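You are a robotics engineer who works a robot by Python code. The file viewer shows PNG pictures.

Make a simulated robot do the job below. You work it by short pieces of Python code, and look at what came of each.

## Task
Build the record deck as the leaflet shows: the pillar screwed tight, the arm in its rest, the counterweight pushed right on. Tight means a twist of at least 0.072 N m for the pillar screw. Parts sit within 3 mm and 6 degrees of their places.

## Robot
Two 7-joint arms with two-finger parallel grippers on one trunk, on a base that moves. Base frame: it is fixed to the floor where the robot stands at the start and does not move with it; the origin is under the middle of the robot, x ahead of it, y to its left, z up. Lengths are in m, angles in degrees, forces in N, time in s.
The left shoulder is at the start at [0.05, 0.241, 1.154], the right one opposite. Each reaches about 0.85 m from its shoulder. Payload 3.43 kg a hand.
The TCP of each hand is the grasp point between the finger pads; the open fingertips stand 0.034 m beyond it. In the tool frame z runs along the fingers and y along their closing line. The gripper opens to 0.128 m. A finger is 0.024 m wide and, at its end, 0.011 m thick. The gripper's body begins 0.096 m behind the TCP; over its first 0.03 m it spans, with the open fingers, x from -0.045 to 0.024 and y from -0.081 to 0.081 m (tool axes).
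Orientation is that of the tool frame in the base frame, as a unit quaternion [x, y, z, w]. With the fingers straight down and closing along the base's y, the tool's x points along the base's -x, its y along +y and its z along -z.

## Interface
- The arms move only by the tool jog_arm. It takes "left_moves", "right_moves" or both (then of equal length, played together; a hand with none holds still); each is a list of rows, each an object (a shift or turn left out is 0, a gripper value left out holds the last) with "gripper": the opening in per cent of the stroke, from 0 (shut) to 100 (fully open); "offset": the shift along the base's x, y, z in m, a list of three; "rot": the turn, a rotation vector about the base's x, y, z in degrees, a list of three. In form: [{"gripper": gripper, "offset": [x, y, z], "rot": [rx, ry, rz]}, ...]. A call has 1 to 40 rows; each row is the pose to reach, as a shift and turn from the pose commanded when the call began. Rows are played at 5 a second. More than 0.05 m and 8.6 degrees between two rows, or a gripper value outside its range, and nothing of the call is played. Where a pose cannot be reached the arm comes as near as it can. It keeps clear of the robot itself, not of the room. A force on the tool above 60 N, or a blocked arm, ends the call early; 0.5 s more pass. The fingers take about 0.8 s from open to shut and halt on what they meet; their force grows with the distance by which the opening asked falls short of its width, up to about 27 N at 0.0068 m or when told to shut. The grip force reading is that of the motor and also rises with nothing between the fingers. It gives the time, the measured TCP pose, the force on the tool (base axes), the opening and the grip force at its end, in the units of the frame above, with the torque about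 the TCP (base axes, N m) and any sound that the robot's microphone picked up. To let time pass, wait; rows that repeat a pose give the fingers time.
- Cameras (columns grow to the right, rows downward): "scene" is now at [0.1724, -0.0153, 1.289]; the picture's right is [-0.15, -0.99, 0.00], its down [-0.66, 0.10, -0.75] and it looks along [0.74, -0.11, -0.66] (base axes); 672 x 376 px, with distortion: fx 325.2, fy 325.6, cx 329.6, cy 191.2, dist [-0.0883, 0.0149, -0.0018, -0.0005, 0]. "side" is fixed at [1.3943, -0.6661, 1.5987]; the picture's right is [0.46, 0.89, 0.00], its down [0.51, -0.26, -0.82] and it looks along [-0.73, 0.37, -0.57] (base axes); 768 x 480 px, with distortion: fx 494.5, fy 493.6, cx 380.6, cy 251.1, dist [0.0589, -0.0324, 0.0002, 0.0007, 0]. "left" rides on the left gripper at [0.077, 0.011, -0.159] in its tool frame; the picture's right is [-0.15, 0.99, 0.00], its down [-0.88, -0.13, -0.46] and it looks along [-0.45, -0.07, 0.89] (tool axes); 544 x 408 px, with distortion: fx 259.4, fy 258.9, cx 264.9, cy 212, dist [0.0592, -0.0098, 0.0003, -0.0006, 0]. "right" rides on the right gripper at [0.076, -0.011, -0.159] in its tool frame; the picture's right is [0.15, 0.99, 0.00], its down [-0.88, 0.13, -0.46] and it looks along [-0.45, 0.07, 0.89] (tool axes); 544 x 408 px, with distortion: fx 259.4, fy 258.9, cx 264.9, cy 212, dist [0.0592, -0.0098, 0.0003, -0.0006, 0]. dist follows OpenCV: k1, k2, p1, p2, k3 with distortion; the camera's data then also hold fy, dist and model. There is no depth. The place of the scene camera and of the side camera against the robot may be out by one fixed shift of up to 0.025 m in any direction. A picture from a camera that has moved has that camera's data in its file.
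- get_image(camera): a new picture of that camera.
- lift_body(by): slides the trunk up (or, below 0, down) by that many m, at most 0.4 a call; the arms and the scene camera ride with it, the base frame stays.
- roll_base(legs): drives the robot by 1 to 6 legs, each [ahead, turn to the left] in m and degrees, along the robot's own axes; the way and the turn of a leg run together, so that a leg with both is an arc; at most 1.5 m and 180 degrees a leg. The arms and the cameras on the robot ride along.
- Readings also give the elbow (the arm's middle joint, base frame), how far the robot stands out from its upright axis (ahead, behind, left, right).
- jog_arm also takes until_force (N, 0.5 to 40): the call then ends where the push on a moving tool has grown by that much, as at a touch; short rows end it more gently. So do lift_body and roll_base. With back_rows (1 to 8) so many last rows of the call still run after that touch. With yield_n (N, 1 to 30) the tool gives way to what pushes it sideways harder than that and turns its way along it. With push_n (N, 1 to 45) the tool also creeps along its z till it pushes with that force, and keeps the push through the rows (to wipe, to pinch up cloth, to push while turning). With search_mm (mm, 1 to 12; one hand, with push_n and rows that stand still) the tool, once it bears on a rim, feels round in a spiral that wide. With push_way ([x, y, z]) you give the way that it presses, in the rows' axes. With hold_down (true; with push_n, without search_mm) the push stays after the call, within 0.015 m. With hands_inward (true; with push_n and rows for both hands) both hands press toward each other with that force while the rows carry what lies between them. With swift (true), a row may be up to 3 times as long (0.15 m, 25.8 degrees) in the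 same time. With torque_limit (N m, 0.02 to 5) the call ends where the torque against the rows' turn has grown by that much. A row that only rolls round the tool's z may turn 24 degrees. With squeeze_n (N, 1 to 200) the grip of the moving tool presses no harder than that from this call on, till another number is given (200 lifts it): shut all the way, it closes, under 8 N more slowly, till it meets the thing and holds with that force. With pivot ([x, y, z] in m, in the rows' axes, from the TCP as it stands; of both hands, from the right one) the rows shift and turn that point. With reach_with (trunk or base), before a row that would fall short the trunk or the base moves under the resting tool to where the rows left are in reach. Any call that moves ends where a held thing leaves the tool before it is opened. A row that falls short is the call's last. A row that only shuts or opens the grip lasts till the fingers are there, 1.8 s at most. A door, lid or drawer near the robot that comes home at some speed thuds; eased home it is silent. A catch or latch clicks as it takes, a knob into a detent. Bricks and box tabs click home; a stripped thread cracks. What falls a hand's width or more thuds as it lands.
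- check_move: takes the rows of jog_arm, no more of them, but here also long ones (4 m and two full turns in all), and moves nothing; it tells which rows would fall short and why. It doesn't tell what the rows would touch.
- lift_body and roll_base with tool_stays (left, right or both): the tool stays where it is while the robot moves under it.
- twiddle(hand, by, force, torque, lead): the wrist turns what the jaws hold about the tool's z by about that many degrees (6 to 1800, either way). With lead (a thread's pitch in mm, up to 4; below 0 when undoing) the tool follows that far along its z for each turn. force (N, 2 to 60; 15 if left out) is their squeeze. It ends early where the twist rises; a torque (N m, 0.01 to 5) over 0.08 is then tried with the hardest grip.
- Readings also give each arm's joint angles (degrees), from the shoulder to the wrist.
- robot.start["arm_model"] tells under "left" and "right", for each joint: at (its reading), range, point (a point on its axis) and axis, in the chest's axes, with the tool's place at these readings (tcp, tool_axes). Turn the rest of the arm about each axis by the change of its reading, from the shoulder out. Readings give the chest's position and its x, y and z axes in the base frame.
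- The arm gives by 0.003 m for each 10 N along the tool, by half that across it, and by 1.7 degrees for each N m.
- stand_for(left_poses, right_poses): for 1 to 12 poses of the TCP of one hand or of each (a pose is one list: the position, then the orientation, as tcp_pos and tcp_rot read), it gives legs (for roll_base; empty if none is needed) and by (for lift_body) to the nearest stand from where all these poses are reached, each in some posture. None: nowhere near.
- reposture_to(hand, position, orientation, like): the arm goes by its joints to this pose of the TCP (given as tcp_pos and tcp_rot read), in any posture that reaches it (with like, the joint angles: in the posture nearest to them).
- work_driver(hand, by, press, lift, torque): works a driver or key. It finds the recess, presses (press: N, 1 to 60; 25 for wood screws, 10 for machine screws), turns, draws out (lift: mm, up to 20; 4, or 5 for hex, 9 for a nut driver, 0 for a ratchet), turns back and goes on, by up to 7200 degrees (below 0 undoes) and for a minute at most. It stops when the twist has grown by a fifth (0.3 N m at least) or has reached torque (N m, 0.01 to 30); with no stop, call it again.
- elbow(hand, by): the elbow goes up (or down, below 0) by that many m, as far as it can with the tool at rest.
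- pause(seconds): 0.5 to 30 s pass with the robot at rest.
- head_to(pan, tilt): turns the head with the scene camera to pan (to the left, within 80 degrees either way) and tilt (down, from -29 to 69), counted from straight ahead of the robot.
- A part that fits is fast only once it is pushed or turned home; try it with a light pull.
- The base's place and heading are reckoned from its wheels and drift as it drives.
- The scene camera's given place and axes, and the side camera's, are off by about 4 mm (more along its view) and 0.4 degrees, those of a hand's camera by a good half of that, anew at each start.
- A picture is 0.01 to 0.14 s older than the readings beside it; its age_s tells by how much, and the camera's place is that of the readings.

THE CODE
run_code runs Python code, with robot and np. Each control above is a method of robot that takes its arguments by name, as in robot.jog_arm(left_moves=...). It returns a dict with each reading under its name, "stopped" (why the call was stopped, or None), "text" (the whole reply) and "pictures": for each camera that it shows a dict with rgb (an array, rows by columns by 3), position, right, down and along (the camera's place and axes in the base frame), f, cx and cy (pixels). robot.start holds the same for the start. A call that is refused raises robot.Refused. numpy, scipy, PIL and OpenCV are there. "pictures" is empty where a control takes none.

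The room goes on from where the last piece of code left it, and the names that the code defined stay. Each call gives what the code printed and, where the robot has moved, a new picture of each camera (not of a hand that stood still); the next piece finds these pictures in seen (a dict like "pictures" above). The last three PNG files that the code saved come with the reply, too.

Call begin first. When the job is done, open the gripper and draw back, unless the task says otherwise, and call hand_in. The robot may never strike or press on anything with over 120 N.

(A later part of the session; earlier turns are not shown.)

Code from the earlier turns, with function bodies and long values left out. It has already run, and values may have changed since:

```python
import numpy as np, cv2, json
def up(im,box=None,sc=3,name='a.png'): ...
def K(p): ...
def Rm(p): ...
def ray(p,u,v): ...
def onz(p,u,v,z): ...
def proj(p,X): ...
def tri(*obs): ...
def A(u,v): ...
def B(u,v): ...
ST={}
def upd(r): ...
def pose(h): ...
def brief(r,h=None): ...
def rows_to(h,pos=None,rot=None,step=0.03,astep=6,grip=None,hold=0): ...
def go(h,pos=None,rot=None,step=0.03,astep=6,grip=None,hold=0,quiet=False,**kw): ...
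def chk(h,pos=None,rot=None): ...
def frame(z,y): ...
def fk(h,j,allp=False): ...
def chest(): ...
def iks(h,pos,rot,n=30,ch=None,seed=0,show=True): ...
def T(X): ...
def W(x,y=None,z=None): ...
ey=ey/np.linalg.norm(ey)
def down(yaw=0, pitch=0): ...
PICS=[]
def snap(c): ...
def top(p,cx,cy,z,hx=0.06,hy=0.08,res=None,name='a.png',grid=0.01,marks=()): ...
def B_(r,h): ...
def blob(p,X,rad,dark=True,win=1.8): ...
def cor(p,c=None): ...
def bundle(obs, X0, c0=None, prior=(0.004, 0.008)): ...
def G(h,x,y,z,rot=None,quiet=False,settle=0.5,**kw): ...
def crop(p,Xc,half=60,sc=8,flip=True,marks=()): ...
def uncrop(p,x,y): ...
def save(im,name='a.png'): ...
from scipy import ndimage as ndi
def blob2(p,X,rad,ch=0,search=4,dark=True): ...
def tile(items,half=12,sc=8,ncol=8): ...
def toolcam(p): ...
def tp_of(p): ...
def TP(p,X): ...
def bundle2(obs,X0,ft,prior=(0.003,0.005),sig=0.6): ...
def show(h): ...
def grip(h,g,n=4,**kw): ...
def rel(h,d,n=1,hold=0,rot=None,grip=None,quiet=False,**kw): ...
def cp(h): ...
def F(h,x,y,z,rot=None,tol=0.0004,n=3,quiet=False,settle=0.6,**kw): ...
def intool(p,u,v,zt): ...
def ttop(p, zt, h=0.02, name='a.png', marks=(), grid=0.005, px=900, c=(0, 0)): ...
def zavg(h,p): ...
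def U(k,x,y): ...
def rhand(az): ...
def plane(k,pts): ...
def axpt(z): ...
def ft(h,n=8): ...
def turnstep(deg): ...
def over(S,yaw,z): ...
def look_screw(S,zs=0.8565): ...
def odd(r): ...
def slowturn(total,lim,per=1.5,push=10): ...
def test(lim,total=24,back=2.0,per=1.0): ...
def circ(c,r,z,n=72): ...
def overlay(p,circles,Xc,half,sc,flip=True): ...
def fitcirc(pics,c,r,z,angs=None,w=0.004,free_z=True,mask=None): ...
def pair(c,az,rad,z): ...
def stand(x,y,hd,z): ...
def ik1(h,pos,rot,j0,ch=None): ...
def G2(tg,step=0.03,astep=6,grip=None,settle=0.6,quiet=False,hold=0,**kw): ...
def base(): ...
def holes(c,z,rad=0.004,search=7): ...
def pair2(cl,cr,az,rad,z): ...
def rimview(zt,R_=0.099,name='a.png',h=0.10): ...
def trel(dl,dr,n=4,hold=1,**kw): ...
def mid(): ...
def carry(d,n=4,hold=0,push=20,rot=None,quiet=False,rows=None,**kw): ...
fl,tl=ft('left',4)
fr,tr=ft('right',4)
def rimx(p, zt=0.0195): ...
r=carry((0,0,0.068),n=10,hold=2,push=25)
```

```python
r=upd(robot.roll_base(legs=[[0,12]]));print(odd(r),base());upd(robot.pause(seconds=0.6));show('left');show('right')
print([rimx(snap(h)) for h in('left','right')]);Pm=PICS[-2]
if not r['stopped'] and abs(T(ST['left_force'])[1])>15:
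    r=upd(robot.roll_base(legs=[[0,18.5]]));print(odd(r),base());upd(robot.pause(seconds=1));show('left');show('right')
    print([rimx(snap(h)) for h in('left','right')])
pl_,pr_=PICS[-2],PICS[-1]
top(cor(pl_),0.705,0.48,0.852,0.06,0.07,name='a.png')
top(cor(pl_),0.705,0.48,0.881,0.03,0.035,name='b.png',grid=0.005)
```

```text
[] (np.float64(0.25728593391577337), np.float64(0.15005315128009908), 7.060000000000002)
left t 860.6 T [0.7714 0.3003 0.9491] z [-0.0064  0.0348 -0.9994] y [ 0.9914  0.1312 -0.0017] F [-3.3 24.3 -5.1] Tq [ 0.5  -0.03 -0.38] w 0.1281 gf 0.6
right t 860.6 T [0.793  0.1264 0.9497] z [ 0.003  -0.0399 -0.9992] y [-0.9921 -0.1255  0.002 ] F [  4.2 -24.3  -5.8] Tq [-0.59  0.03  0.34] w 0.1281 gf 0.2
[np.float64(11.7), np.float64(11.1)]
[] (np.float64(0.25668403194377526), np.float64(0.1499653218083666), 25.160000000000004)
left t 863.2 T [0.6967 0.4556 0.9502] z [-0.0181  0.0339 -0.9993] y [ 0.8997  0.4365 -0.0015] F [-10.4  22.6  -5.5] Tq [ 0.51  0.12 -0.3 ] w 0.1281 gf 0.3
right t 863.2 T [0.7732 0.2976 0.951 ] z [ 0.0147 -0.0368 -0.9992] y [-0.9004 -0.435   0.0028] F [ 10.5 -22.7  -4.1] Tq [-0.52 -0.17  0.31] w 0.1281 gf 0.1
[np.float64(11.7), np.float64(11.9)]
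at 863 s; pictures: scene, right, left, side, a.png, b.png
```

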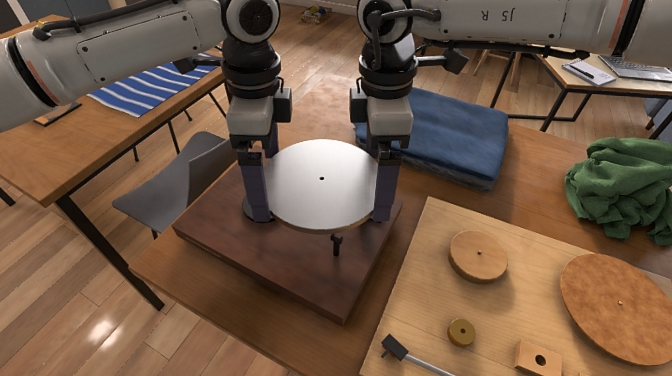

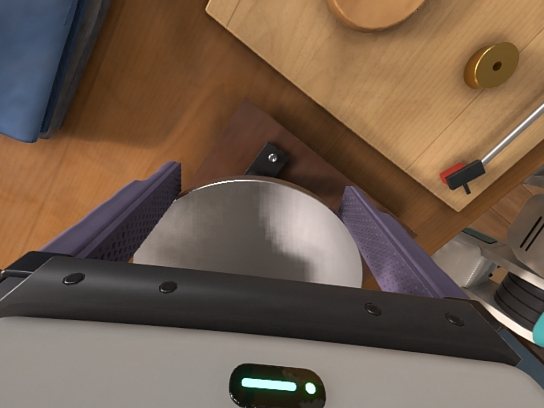

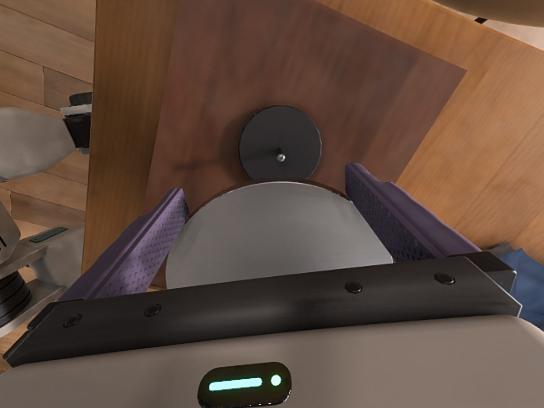

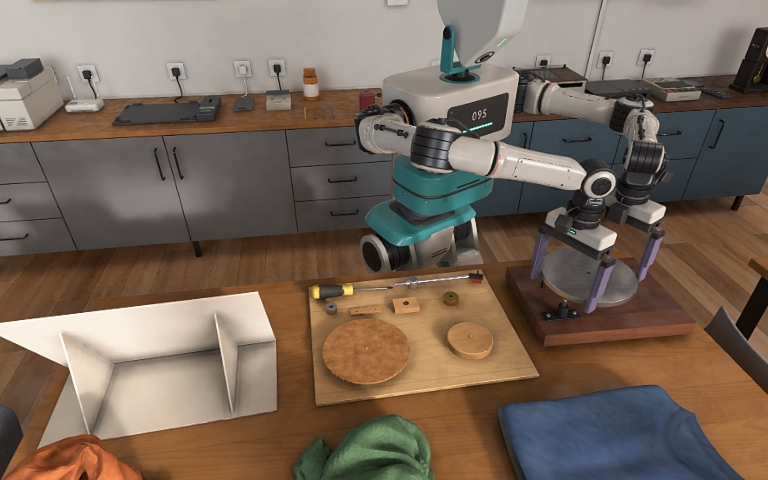

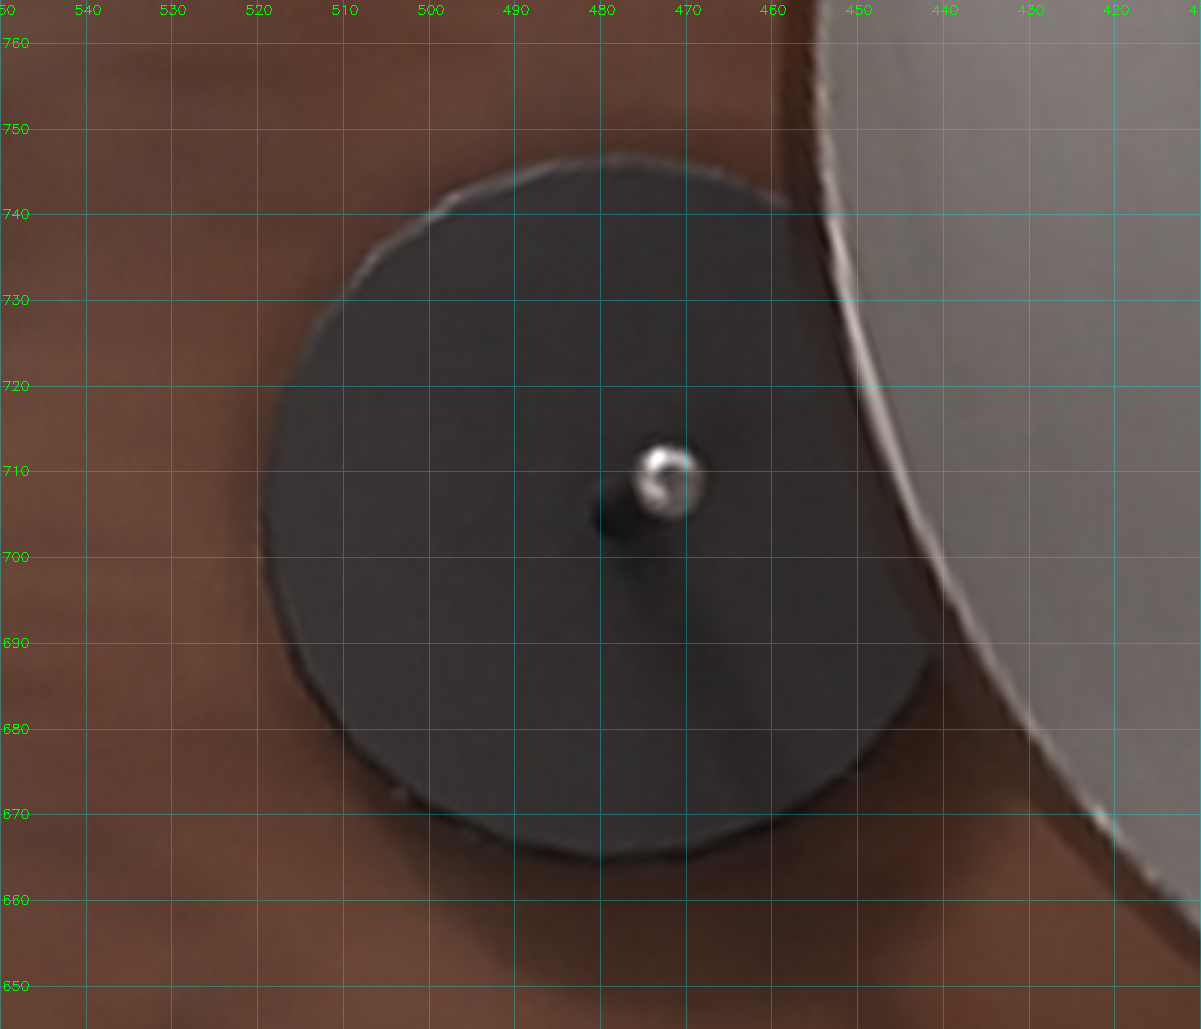

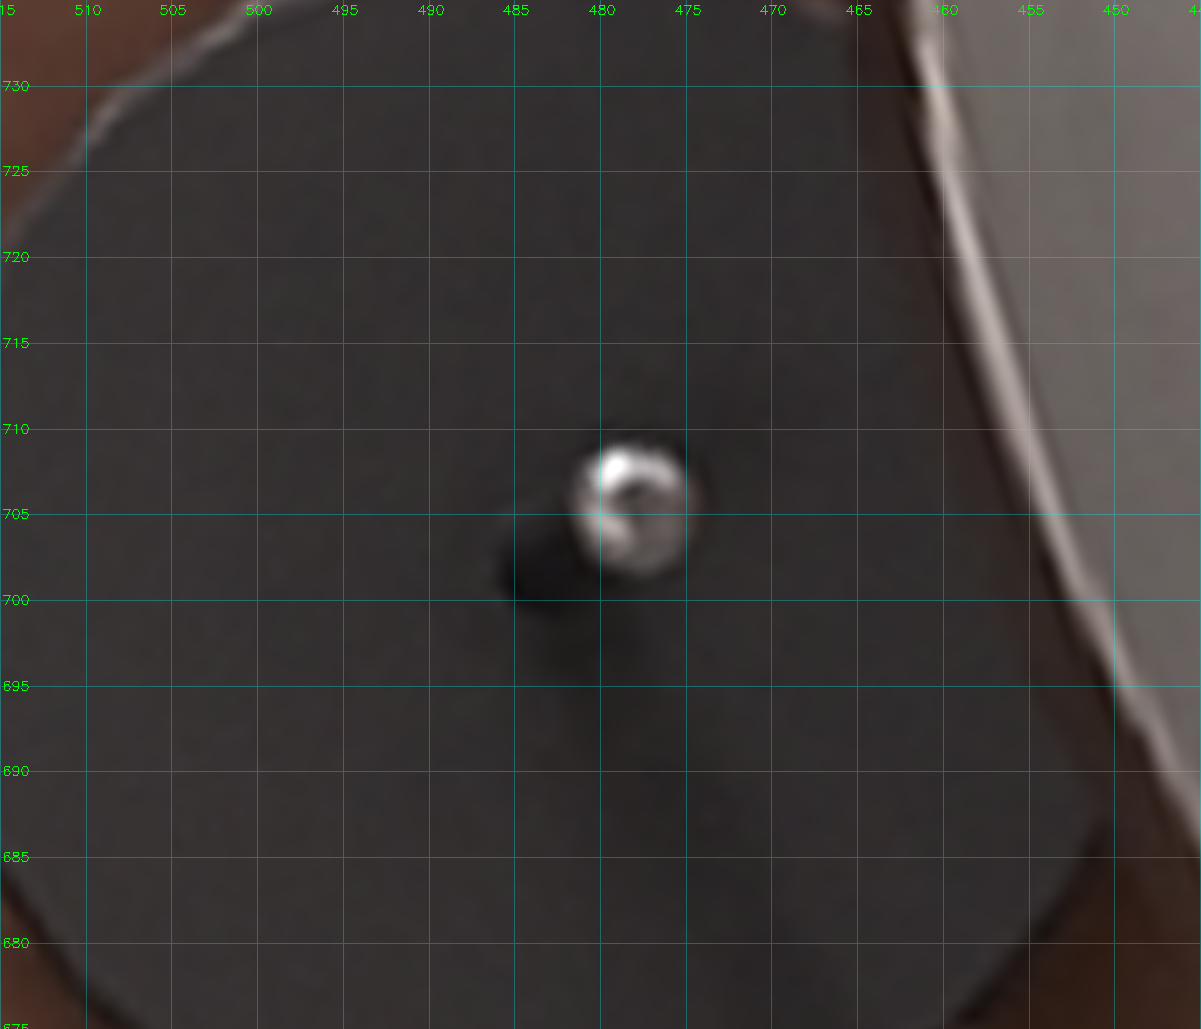

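```python
SPN=np.array([0.7054,0.4781])
def disc_c(p,chord=0.0755,zt=0.022):
    a,b=tp_of(p);xh=b.apply([1,0,0]);xh[2]=0;xh/=np.linalg.norm(xh)
    return T(a+b.apply([-0.012,0,zt])-chord*xh)
cl,cr=disc_c(pl_),disc_c(pr_);print(cl,cr)
PL0=pl_
i1=overlay(pl_,[(cl[:2],0.099,cl[2]+0.003)],W(*cl[:2],0.93)+0.06*W(-0.43,0.9,0),(130,65),6)
save(i1,'a.png')
d=SPN-cl[:2];print(d)
r=carry((d[0],d[1],-0.012),n=14,hold=3,push=25)
upd(robot.pause(seconds=0.6))
pl_,pr_=snap('left'),snap('right');print(disc_c(pl_),disc_c(pr_),[rimx(p) for p in(pl_,pr_)])
i1=top(cor(PL0),0.71,0.60,0.8453,0.15,0.04,res=0.0003,name=None);i2=top(cor(pl_),0.71,0.60,0.8453,0.15,0.04,res=0.0003,name=None)
save(np.hstack([i1,i2]),'b.png')
top(cor(pr_),0.772,0.314,0.8525,0.03,0.05,name='c.png',grid=0.005)
```

```text
[0.7353 0.3773 0.9271] [0.7366 0.3734 0.9272]
[-0.0299  0.1008]
left t 866.8 T [0.6654 0.5555 0.9394] z [-0.0153  0.0304 -0.9994] y [ 0.8972  0.4415 -0.0003] F [-8.8 23.9 -5. ] Tq [ 0.52  0.15 -0.21] w 0.1281 gf 0.0
right t 866.8 T [0.7431 0.3976 0.9389] z [ 0.0166 -0.0375 -0.9992] y [-0.8992 -0.4376  0.0015] F [ 10.7 -23.5  -5. ] Tq [-0.57 -0.12  0.49] w 0.1281 gf 0.6
[0.705  0.4783 0.9158] [0.708  0.4747 0.9172] [np.float64(11.7), np.float64(11.8)]
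at 867 s; pictures: scene, right, left, side, a.png, b.png, c.png
```

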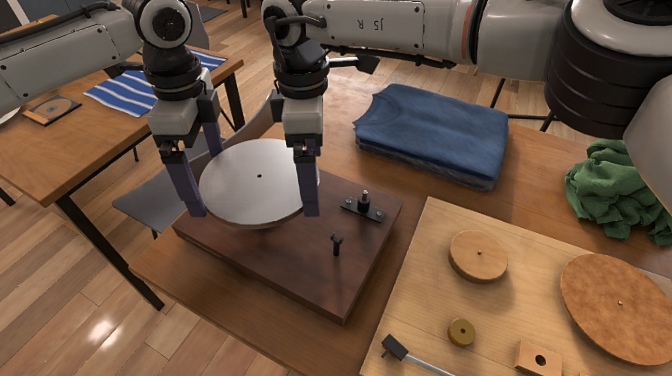

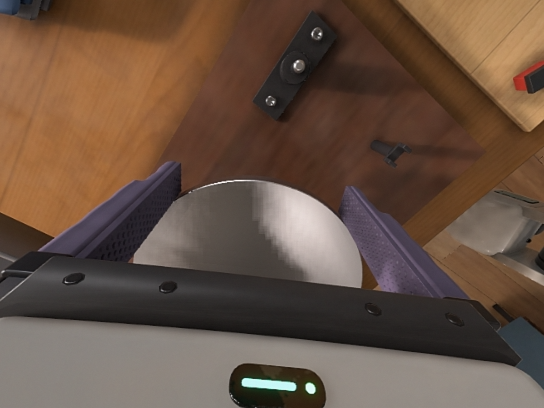

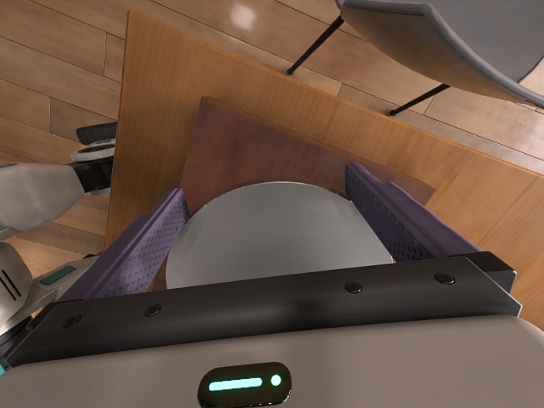

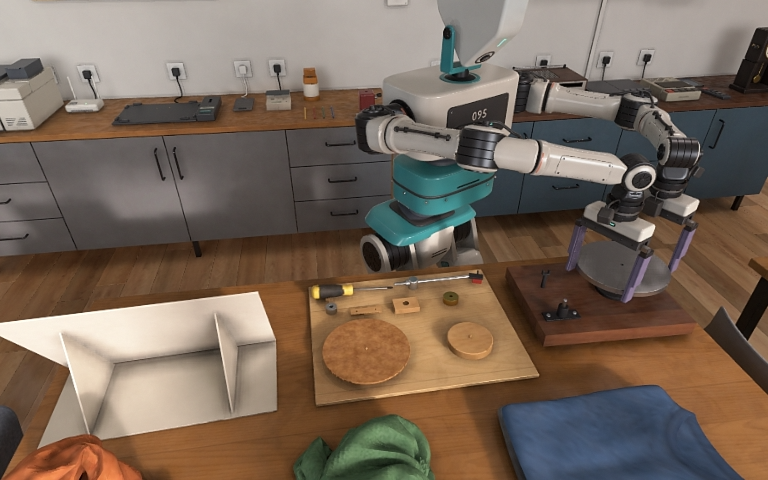

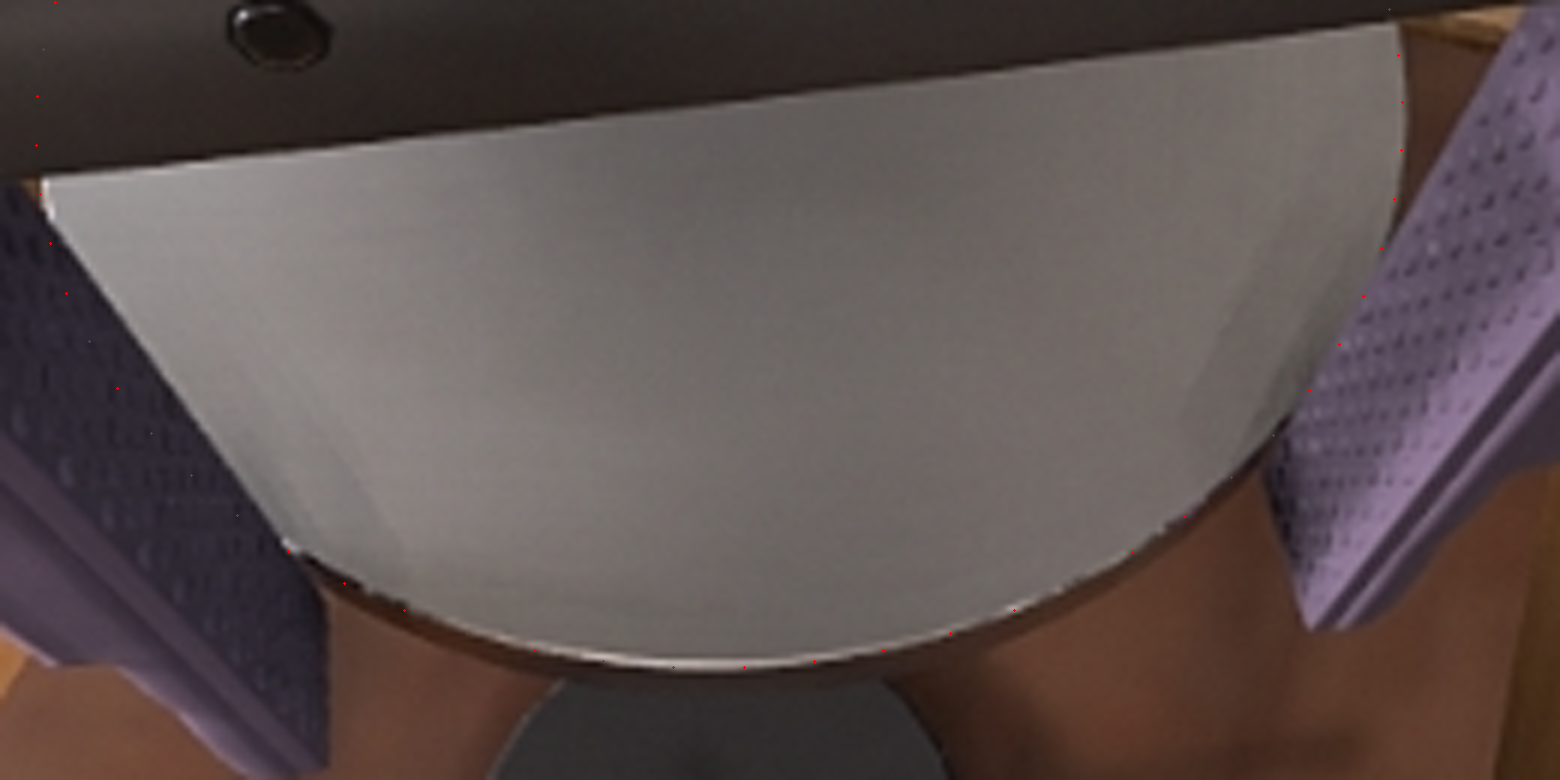

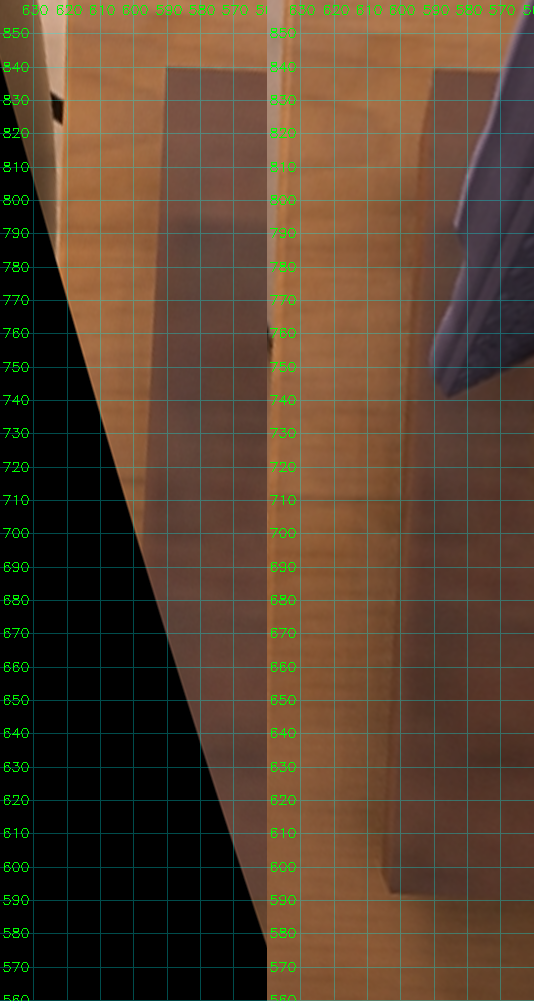

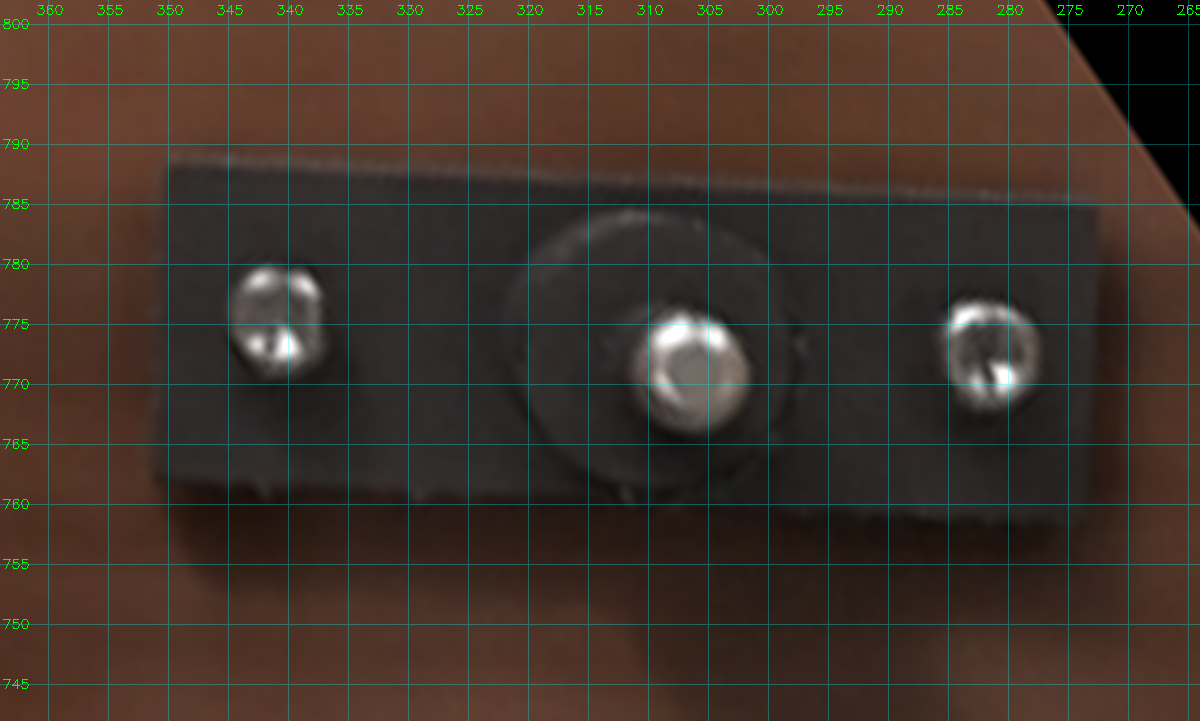

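```python
r=carry((-0.0003,0.0004,-0.018),n=8,hold=2,push=25)
pl_,pr_=snap('left'),snap('right');print(disc_c(pl_),disc_c(pr_))
r=carry((0,0,-0.018),n=18,push=25,until_force=3)
pl_,pr_=snap('left'),snap('right');print(disc_c(pl_),disc_c(pr_),[rimx(p) for p in(pl_,pr_)])
```

```text
left t 869.5 T [0.6662 0.5567 0.9196] z [-0.0172  0.0312 -0.9994] y [ 0.896   0.4441 -0.0016] F [-9.  22.3 -6.2] Tq [ 0.51  0.13 -0.22] w 0.1281 gf 0.1
right t 869.5 T [0.7427 0.3989 0.9208] z [ 0.0166 -0.0375 -0.9992] y [-0.8997 -0.4364  0.0015] F [  9.3 -23.4  -5.5] Tq [-0.53 -0.14  0.5 ] w 0.1281 gf 0.1
[0.7045 0.4786 0.8988] [0.706  0.4757 0.8979]
left t 873.5 T [0.6656 0.555  0.9026] z [-0.0209  0.0327 -0.9992] y [ 0.896   0.4441 -0.0042] F [-8.9 23.7 -5.3] Tq [ 0.5   0.16 -0.19] w 0.1281 gf 0.0
right t 873.5 T [0.7428 0.398  0.9037] z [ 0.0184 -0.0383 -0.9991] y [-0.8997 -0.4364  0.0002] F [  9.2 -23.1  -5. ] Tq [-0.54 -0.15  0.48] w 0.1281 gf 0.0
[0.7048 0.4778 0.8799] [0.7046 0.476  0.8794] [np.float64(11.8), np.float64(11.8)]
at 874 s; pictures: scene, right, left, side
```

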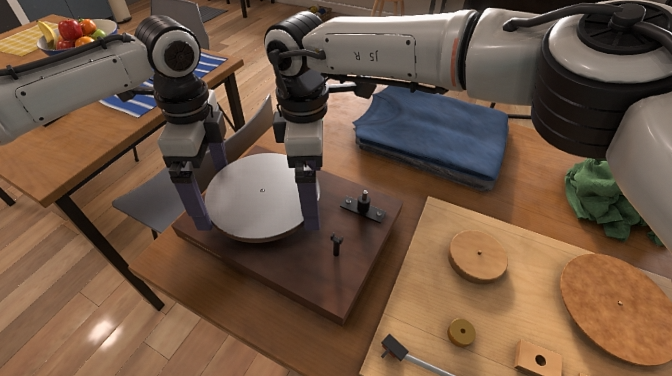

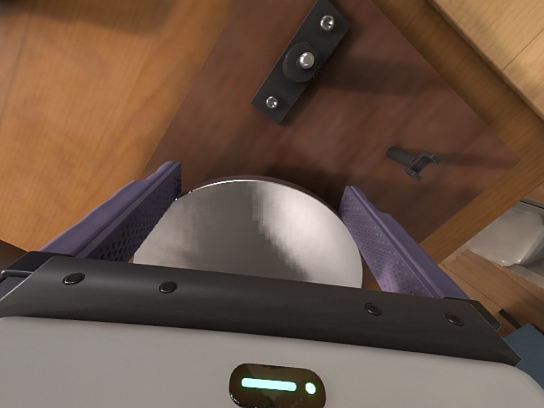

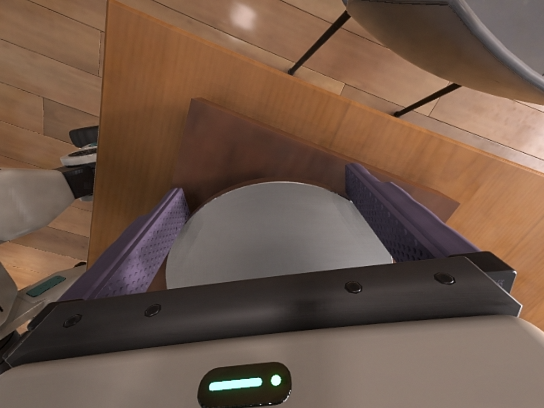

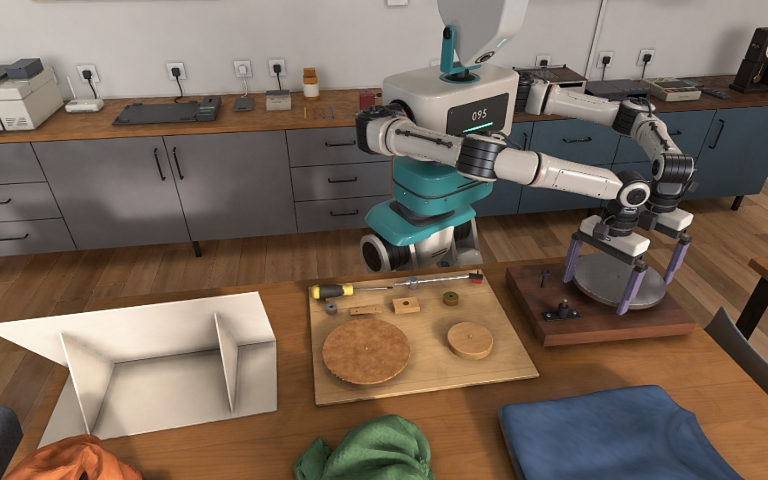

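```python
r=carry((0,0,-0.024),n=16,push=25,until_force=4)
fl,tl=ft('left',3);fr,tr=ft('right',3);print(fl,fr)
pl_,pr_=snap('left'),snap('right');print(disc_c(pl_),disc_c(pr_),[rimx(p) for p in(pl_,pr_)])
q=snap('scene');save(crop(q,W(0.705,0.48,0.87),(90,60),8,flip=False))
```

```text
["stopped in row 15 (left hand): the force on the tool changed by as much as was asked; the commanded pose now lies on the row's line, as far along as the tool got"]
left t 876.8 T [0.6659 0.5567 0.8855] z [-0.0193  0.0364 -0.9992] y [ 0.896   0.4441 -0.0012] F [-0.6  1.1 -0.8] Tq [ 0.04 -0.01 -0.02] w 0.128 gf 0.1
right t 876.8 T [0.7427 0.399  0.8845] z [ 0.0221 -0.0399 -0.999 ] y [-0.8985 -0.439  -0.0024] F [ 0.6 -0.   0.1] Tq [-0.03  0.    0.02] w 0.128 gf 0.0
[-0.6416  1.0195 -0.5667] [ 0.2139 -1.5416 -0.6667]
[0.7039 0.4777 0.863 ] [0.705  0.4758 0.8622] [np.float64(11.5), np.float64(11.7)]
at 880 s; pictures: scene, right, left, side, a.png
```

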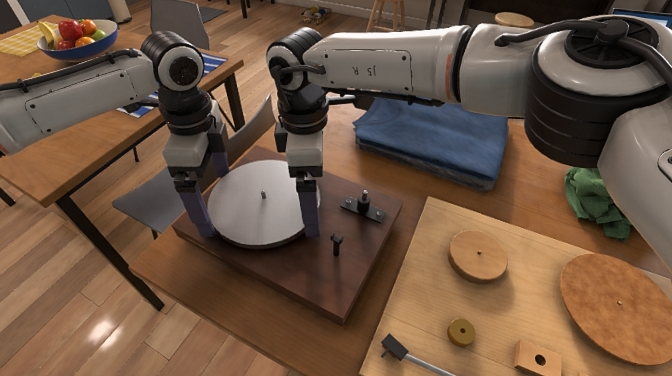

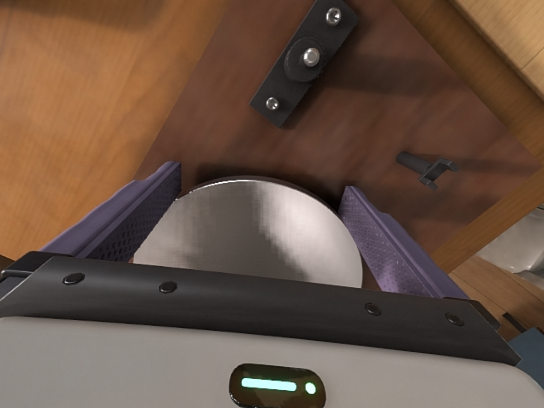

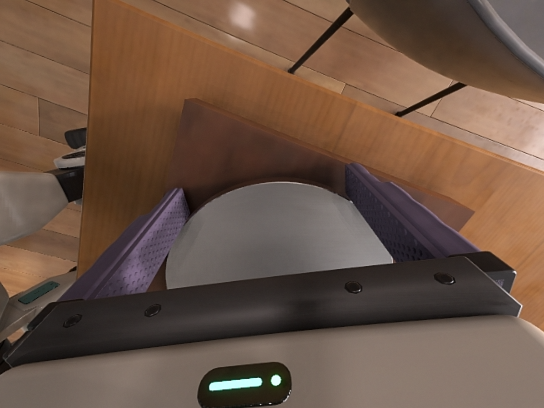

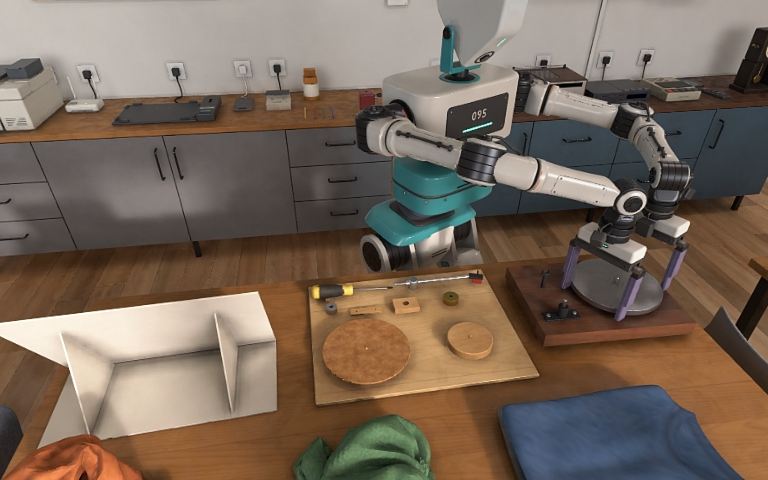

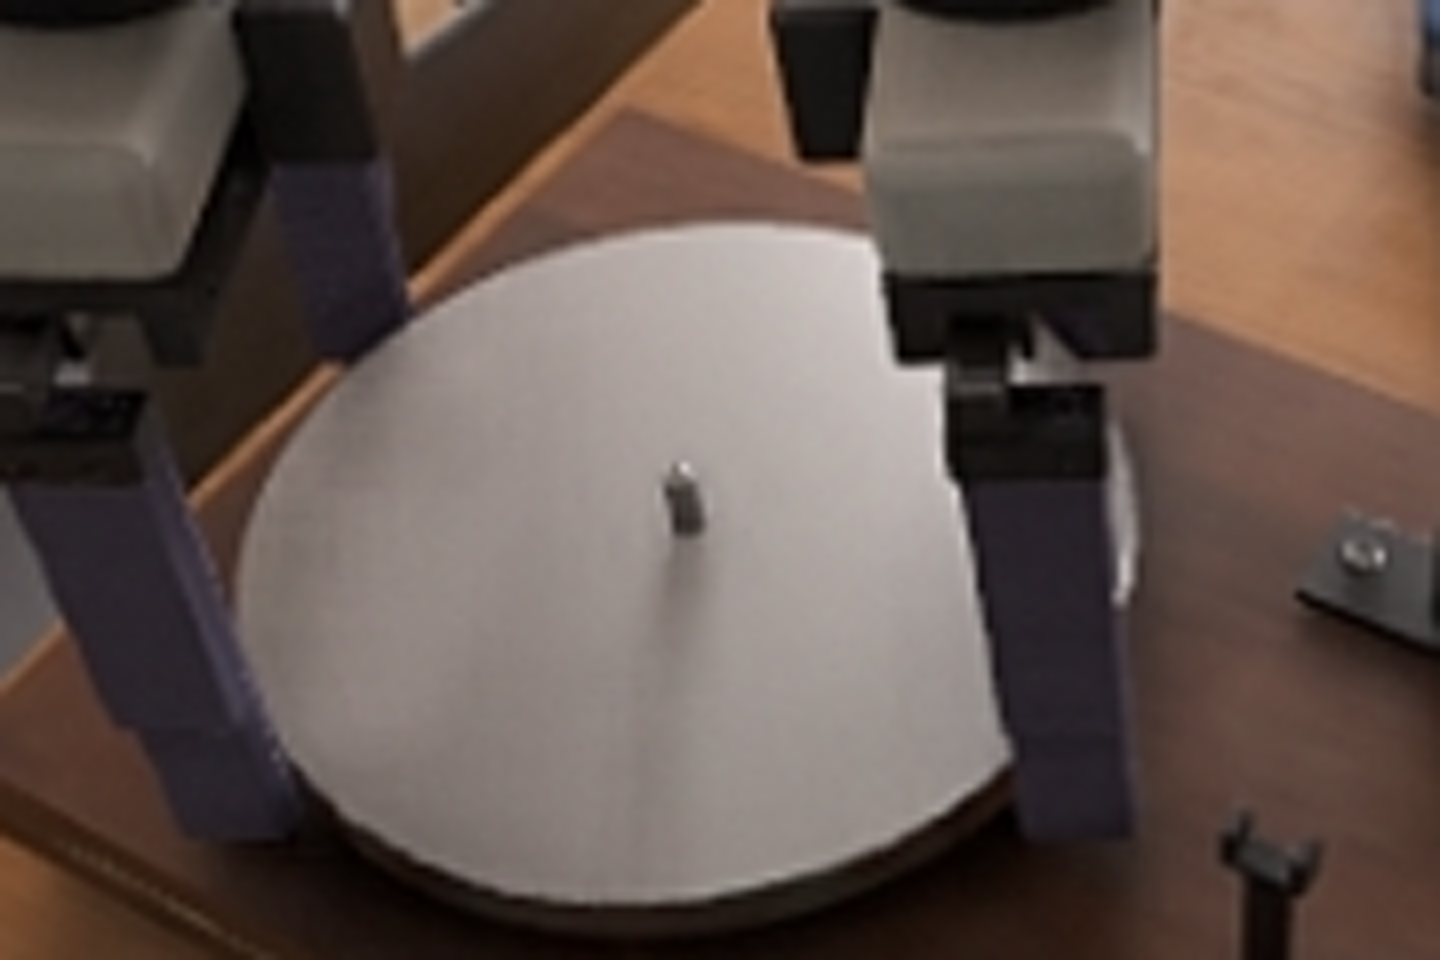

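```python
trel([0.009,0,0],[0.009,0,0],n=3)
c0=np.array([0.7045,0.477])
G2(pair(c0,26.2,0.098,0.915),step=0.01,quiet=True)
G2(pair(c0,26.2,0.098,0.97))
pl_,pr_=snap('left'),snap('right')
save(np.hstack([overlay(p,[(c0,0.099,0.8655),(c0,0.0036,0.881)],W(*c0,0.8655)+(0.03*ey if p['cam']=='left' else -0.03*ey),(110,90),4) for p in(pl_,pr_)]))
```

```text
[]
left t 880.8 T [0.6615 0.564  0.8866] z [-0.0172  0.0312 -0.9994] y [ 0.8972  0.4415 -0.0016] F [1.  0.6 0.6] Tq [0.04 0.02 0.01] w 0.128 gf 0.0
right t 880.8 T [0.747  0.389  0.8873] z [ 0.0218 -0.0354 -0.9991] y [-0.8991 -0.4377 -0.0041] F [-0.5 -0.2 -0.6] Tq [0.02 0.02 0.01] w 0.128 gf 0.1
left t 883.9 T [0.6611 0.5668 0.9702] z [ 0.0037 -0.0016 -1.    ] y [0.896  0.4441 0.0026] F [-0.8  0.2  0. ] Tq [-0.01  0.01 -0.03] w 0.128 gf 0.1
right t 883.9 T [0.7478 0.3884 0.9657] z [-0.0008 -0.0018 -1.    ] y [-0.8947 -0.4466  0.0015] F [-0.4  0.8  0.2] Tq [-0.    0.01  0.05] w 0.128 gf 0.1
at 884 s; pictures: scene, right, left, side, a.png
```

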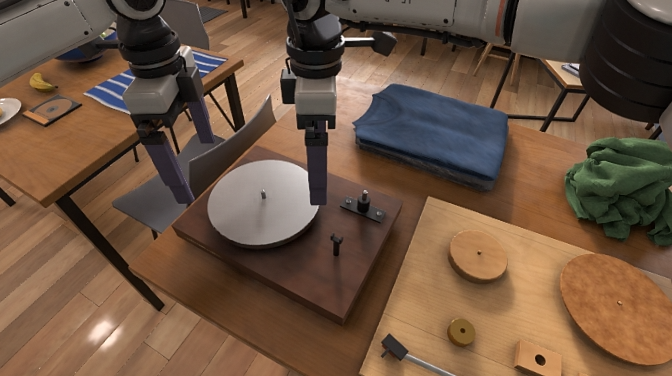

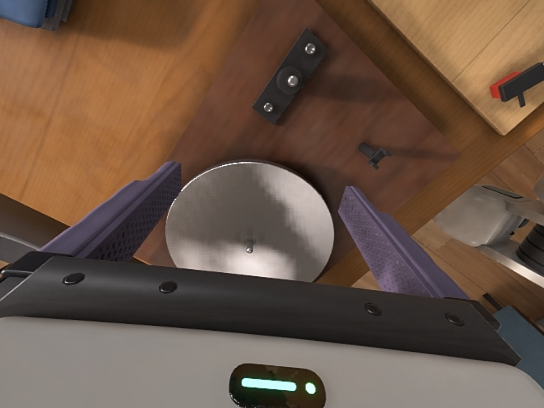

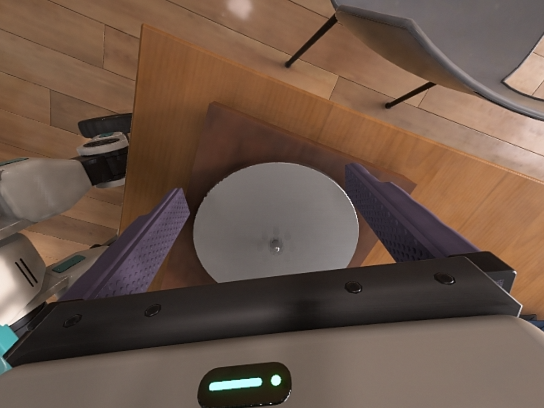

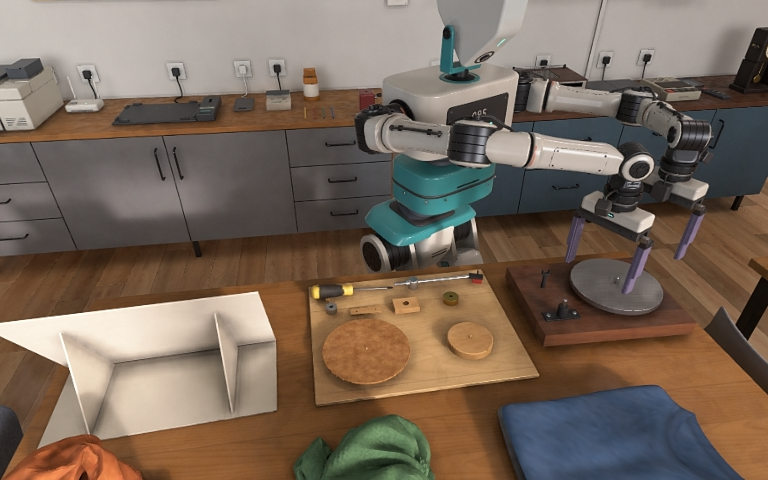

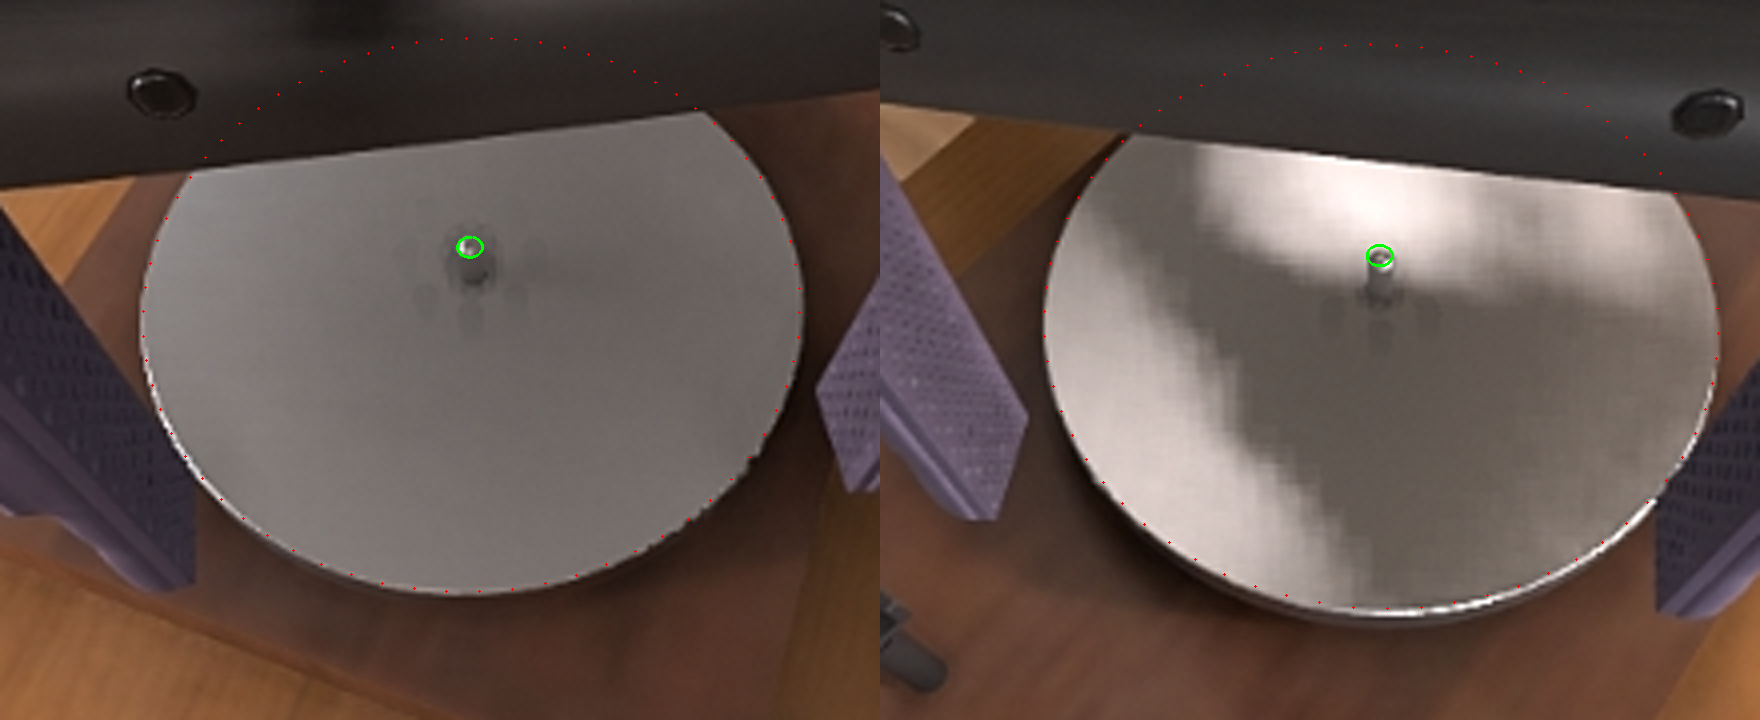

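```python
import inspect
print(base()); show('left'); show('right')
```

```text
(np.float64(0.25665352170587274), np.float64(0.1500605537640492), 25.160000000000004)
left t 883.9 T [0.6611 0.5668 0.9702] z [ 0.0037 -0.0016 -1.    ] y [0.896  0.4441 0.0026] F [-0.8  0.2  0. ] Tq [-0.01  0.01 -0.03] w 0.128 gf 0.1
right t 883.9 T [0.7478 0.3884 0.9657] z [-0.0008 -0.0018 -1.    ] y [-0.8947 -0.4466  0.0015] F [-0.4  0.8  0.2] Tq [-0.    0.01  0.05] w 0.128 gf 0.1
at 884 s; pictures: none, as the robot has not moved
```

```python
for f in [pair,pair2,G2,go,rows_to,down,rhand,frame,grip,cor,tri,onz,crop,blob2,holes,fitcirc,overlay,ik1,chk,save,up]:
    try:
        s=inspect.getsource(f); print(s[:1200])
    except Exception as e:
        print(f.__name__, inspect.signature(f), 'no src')
ps=snap('scene');pd=snap('side')
save(ps['rgb'],'a.png');save(pd['rgb'],'b.png')
```

```text
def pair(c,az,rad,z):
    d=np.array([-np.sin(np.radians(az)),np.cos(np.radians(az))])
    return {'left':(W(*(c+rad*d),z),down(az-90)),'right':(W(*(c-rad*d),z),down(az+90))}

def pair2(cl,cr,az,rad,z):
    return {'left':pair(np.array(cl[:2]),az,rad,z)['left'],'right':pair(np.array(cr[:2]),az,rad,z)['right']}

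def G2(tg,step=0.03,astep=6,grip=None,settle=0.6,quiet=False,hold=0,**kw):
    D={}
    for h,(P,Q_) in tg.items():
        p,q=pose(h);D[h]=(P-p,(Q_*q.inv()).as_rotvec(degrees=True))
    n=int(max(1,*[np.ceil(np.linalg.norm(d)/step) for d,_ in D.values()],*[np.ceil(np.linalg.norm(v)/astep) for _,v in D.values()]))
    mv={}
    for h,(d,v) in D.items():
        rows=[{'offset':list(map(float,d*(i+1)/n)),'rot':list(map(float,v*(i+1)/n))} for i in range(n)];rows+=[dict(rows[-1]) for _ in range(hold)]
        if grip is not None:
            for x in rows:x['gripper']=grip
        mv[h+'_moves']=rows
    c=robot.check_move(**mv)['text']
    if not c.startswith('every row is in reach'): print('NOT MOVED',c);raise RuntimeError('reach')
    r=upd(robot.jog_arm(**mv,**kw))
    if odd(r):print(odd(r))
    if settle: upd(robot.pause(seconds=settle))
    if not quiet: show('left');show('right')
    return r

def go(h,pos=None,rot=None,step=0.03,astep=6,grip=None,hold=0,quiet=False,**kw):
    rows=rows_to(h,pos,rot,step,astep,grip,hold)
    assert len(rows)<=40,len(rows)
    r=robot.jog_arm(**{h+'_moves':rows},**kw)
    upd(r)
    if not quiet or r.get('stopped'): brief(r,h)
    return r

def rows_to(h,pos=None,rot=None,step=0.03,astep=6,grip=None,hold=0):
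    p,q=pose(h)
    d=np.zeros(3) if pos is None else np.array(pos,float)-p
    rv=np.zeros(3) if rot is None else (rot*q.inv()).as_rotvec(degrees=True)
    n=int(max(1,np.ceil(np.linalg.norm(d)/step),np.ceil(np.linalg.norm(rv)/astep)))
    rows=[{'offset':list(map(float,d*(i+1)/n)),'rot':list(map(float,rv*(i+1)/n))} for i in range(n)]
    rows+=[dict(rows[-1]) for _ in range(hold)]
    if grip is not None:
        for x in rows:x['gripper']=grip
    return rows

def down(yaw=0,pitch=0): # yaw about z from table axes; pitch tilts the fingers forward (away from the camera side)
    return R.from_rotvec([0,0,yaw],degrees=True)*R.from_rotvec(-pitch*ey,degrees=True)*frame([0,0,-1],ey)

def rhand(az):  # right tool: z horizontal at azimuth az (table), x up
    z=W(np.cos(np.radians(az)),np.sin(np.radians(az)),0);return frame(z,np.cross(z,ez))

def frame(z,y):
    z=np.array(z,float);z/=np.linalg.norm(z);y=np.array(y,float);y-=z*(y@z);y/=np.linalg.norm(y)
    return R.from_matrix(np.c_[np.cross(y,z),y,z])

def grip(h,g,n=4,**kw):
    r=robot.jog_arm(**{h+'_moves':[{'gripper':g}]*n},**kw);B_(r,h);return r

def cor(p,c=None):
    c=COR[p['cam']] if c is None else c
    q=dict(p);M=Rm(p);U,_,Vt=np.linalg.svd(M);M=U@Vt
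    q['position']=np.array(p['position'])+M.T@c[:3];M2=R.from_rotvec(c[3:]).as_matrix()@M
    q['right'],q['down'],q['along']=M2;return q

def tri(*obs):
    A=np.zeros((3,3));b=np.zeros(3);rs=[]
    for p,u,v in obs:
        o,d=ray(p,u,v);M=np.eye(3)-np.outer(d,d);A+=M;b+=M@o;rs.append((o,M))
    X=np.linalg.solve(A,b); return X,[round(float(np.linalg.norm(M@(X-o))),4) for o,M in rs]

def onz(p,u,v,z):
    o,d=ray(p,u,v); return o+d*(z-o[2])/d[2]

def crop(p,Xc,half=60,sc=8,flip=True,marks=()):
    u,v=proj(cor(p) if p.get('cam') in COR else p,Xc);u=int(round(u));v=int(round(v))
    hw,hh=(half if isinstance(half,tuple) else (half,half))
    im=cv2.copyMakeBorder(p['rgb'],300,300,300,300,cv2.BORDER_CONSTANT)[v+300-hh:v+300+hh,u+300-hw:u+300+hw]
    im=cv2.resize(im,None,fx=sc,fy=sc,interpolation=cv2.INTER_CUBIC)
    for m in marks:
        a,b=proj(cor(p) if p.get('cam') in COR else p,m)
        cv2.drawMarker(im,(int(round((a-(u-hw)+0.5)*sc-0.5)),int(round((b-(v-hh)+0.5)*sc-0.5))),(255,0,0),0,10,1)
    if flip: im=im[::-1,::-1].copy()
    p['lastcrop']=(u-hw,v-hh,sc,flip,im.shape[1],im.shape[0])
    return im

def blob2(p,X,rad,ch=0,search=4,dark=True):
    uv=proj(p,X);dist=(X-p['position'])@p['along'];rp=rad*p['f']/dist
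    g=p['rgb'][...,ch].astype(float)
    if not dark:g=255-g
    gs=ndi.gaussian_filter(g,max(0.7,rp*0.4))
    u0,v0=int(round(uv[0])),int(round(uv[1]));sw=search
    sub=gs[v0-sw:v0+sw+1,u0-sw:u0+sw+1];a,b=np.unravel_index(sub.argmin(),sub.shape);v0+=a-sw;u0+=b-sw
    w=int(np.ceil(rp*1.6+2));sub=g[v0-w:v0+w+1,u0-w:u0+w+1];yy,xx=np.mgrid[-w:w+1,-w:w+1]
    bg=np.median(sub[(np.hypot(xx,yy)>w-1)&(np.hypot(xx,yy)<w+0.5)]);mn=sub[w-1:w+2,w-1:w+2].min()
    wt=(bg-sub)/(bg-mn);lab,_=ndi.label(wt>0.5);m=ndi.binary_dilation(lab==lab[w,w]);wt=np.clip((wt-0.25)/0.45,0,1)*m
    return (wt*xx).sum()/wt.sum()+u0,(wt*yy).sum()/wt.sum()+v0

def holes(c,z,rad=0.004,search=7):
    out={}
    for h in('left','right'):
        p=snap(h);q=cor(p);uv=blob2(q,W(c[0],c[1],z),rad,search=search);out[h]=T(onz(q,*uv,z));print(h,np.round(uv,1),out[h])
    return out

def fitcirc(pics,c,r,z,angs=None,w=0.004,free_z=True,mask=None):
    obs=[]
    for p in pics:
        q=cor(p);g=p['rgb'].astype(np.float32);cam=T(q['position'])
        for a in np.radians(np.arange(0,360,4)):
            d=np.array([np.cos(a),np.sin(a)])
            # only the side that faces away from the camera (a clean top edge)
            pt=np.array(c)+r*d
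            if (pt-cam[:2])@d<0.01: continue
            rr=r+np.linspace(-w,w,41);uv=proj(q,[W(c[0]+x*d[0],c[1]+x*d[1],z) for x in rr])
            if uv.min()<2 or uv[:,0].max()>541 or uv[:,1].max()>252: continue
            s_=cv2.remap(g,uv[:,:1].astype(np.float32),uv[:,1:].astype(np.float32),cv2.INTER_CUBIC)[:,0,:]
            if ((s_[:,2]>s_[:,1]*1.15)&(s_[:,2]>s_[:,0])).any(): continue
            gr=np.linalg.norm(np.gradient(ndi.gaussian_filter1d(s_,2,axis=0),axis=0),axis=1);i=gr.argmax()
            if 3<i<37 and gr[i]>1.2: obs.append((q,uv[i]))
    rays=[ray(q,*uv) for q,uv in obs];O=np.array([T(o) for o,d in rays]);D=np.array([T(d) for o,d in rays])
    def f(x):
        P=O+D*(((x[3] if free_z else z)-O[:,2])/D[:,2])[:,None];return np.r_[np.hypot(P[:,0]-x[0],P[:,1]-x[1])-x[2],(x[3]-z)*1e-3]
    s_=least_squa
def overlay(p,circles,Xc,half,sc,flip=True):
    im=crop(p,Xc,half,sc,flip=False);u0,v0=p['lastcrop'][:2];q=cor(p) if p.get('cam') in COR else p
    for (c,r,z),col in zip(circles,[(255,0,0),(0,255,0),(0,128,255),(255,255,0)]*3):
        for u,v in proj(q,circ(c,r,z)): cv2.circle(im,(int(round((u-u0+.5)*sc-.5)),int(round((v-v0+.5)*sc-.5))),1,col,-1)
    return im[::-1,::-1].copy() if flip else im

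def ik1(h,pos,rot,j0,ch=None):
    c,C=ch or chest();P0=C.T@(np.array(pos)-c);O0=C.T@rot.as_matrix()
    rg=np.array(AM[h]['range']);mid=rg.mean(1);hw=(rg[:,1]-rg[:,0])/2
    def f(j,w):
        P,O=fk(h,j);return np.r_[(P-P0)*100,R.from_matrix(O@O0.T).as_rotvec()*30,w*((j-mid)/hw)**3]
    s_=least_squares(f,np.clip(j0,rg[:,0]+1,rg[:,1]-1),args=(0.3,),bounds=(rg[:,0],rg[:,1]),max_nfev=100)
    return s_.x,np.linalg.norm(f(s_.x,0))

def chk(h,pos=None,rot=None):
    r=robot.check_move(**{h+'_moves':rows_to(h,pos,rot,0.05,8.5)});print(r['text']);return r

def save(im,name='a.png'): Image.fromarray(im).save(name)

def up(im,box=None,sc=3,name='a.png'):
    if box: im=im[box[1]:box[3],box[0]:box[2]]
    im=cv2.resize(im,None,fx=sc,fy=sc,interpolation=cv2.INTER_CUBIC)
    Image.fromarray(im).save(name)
at 884 s; pictures: a.png, b.png
```

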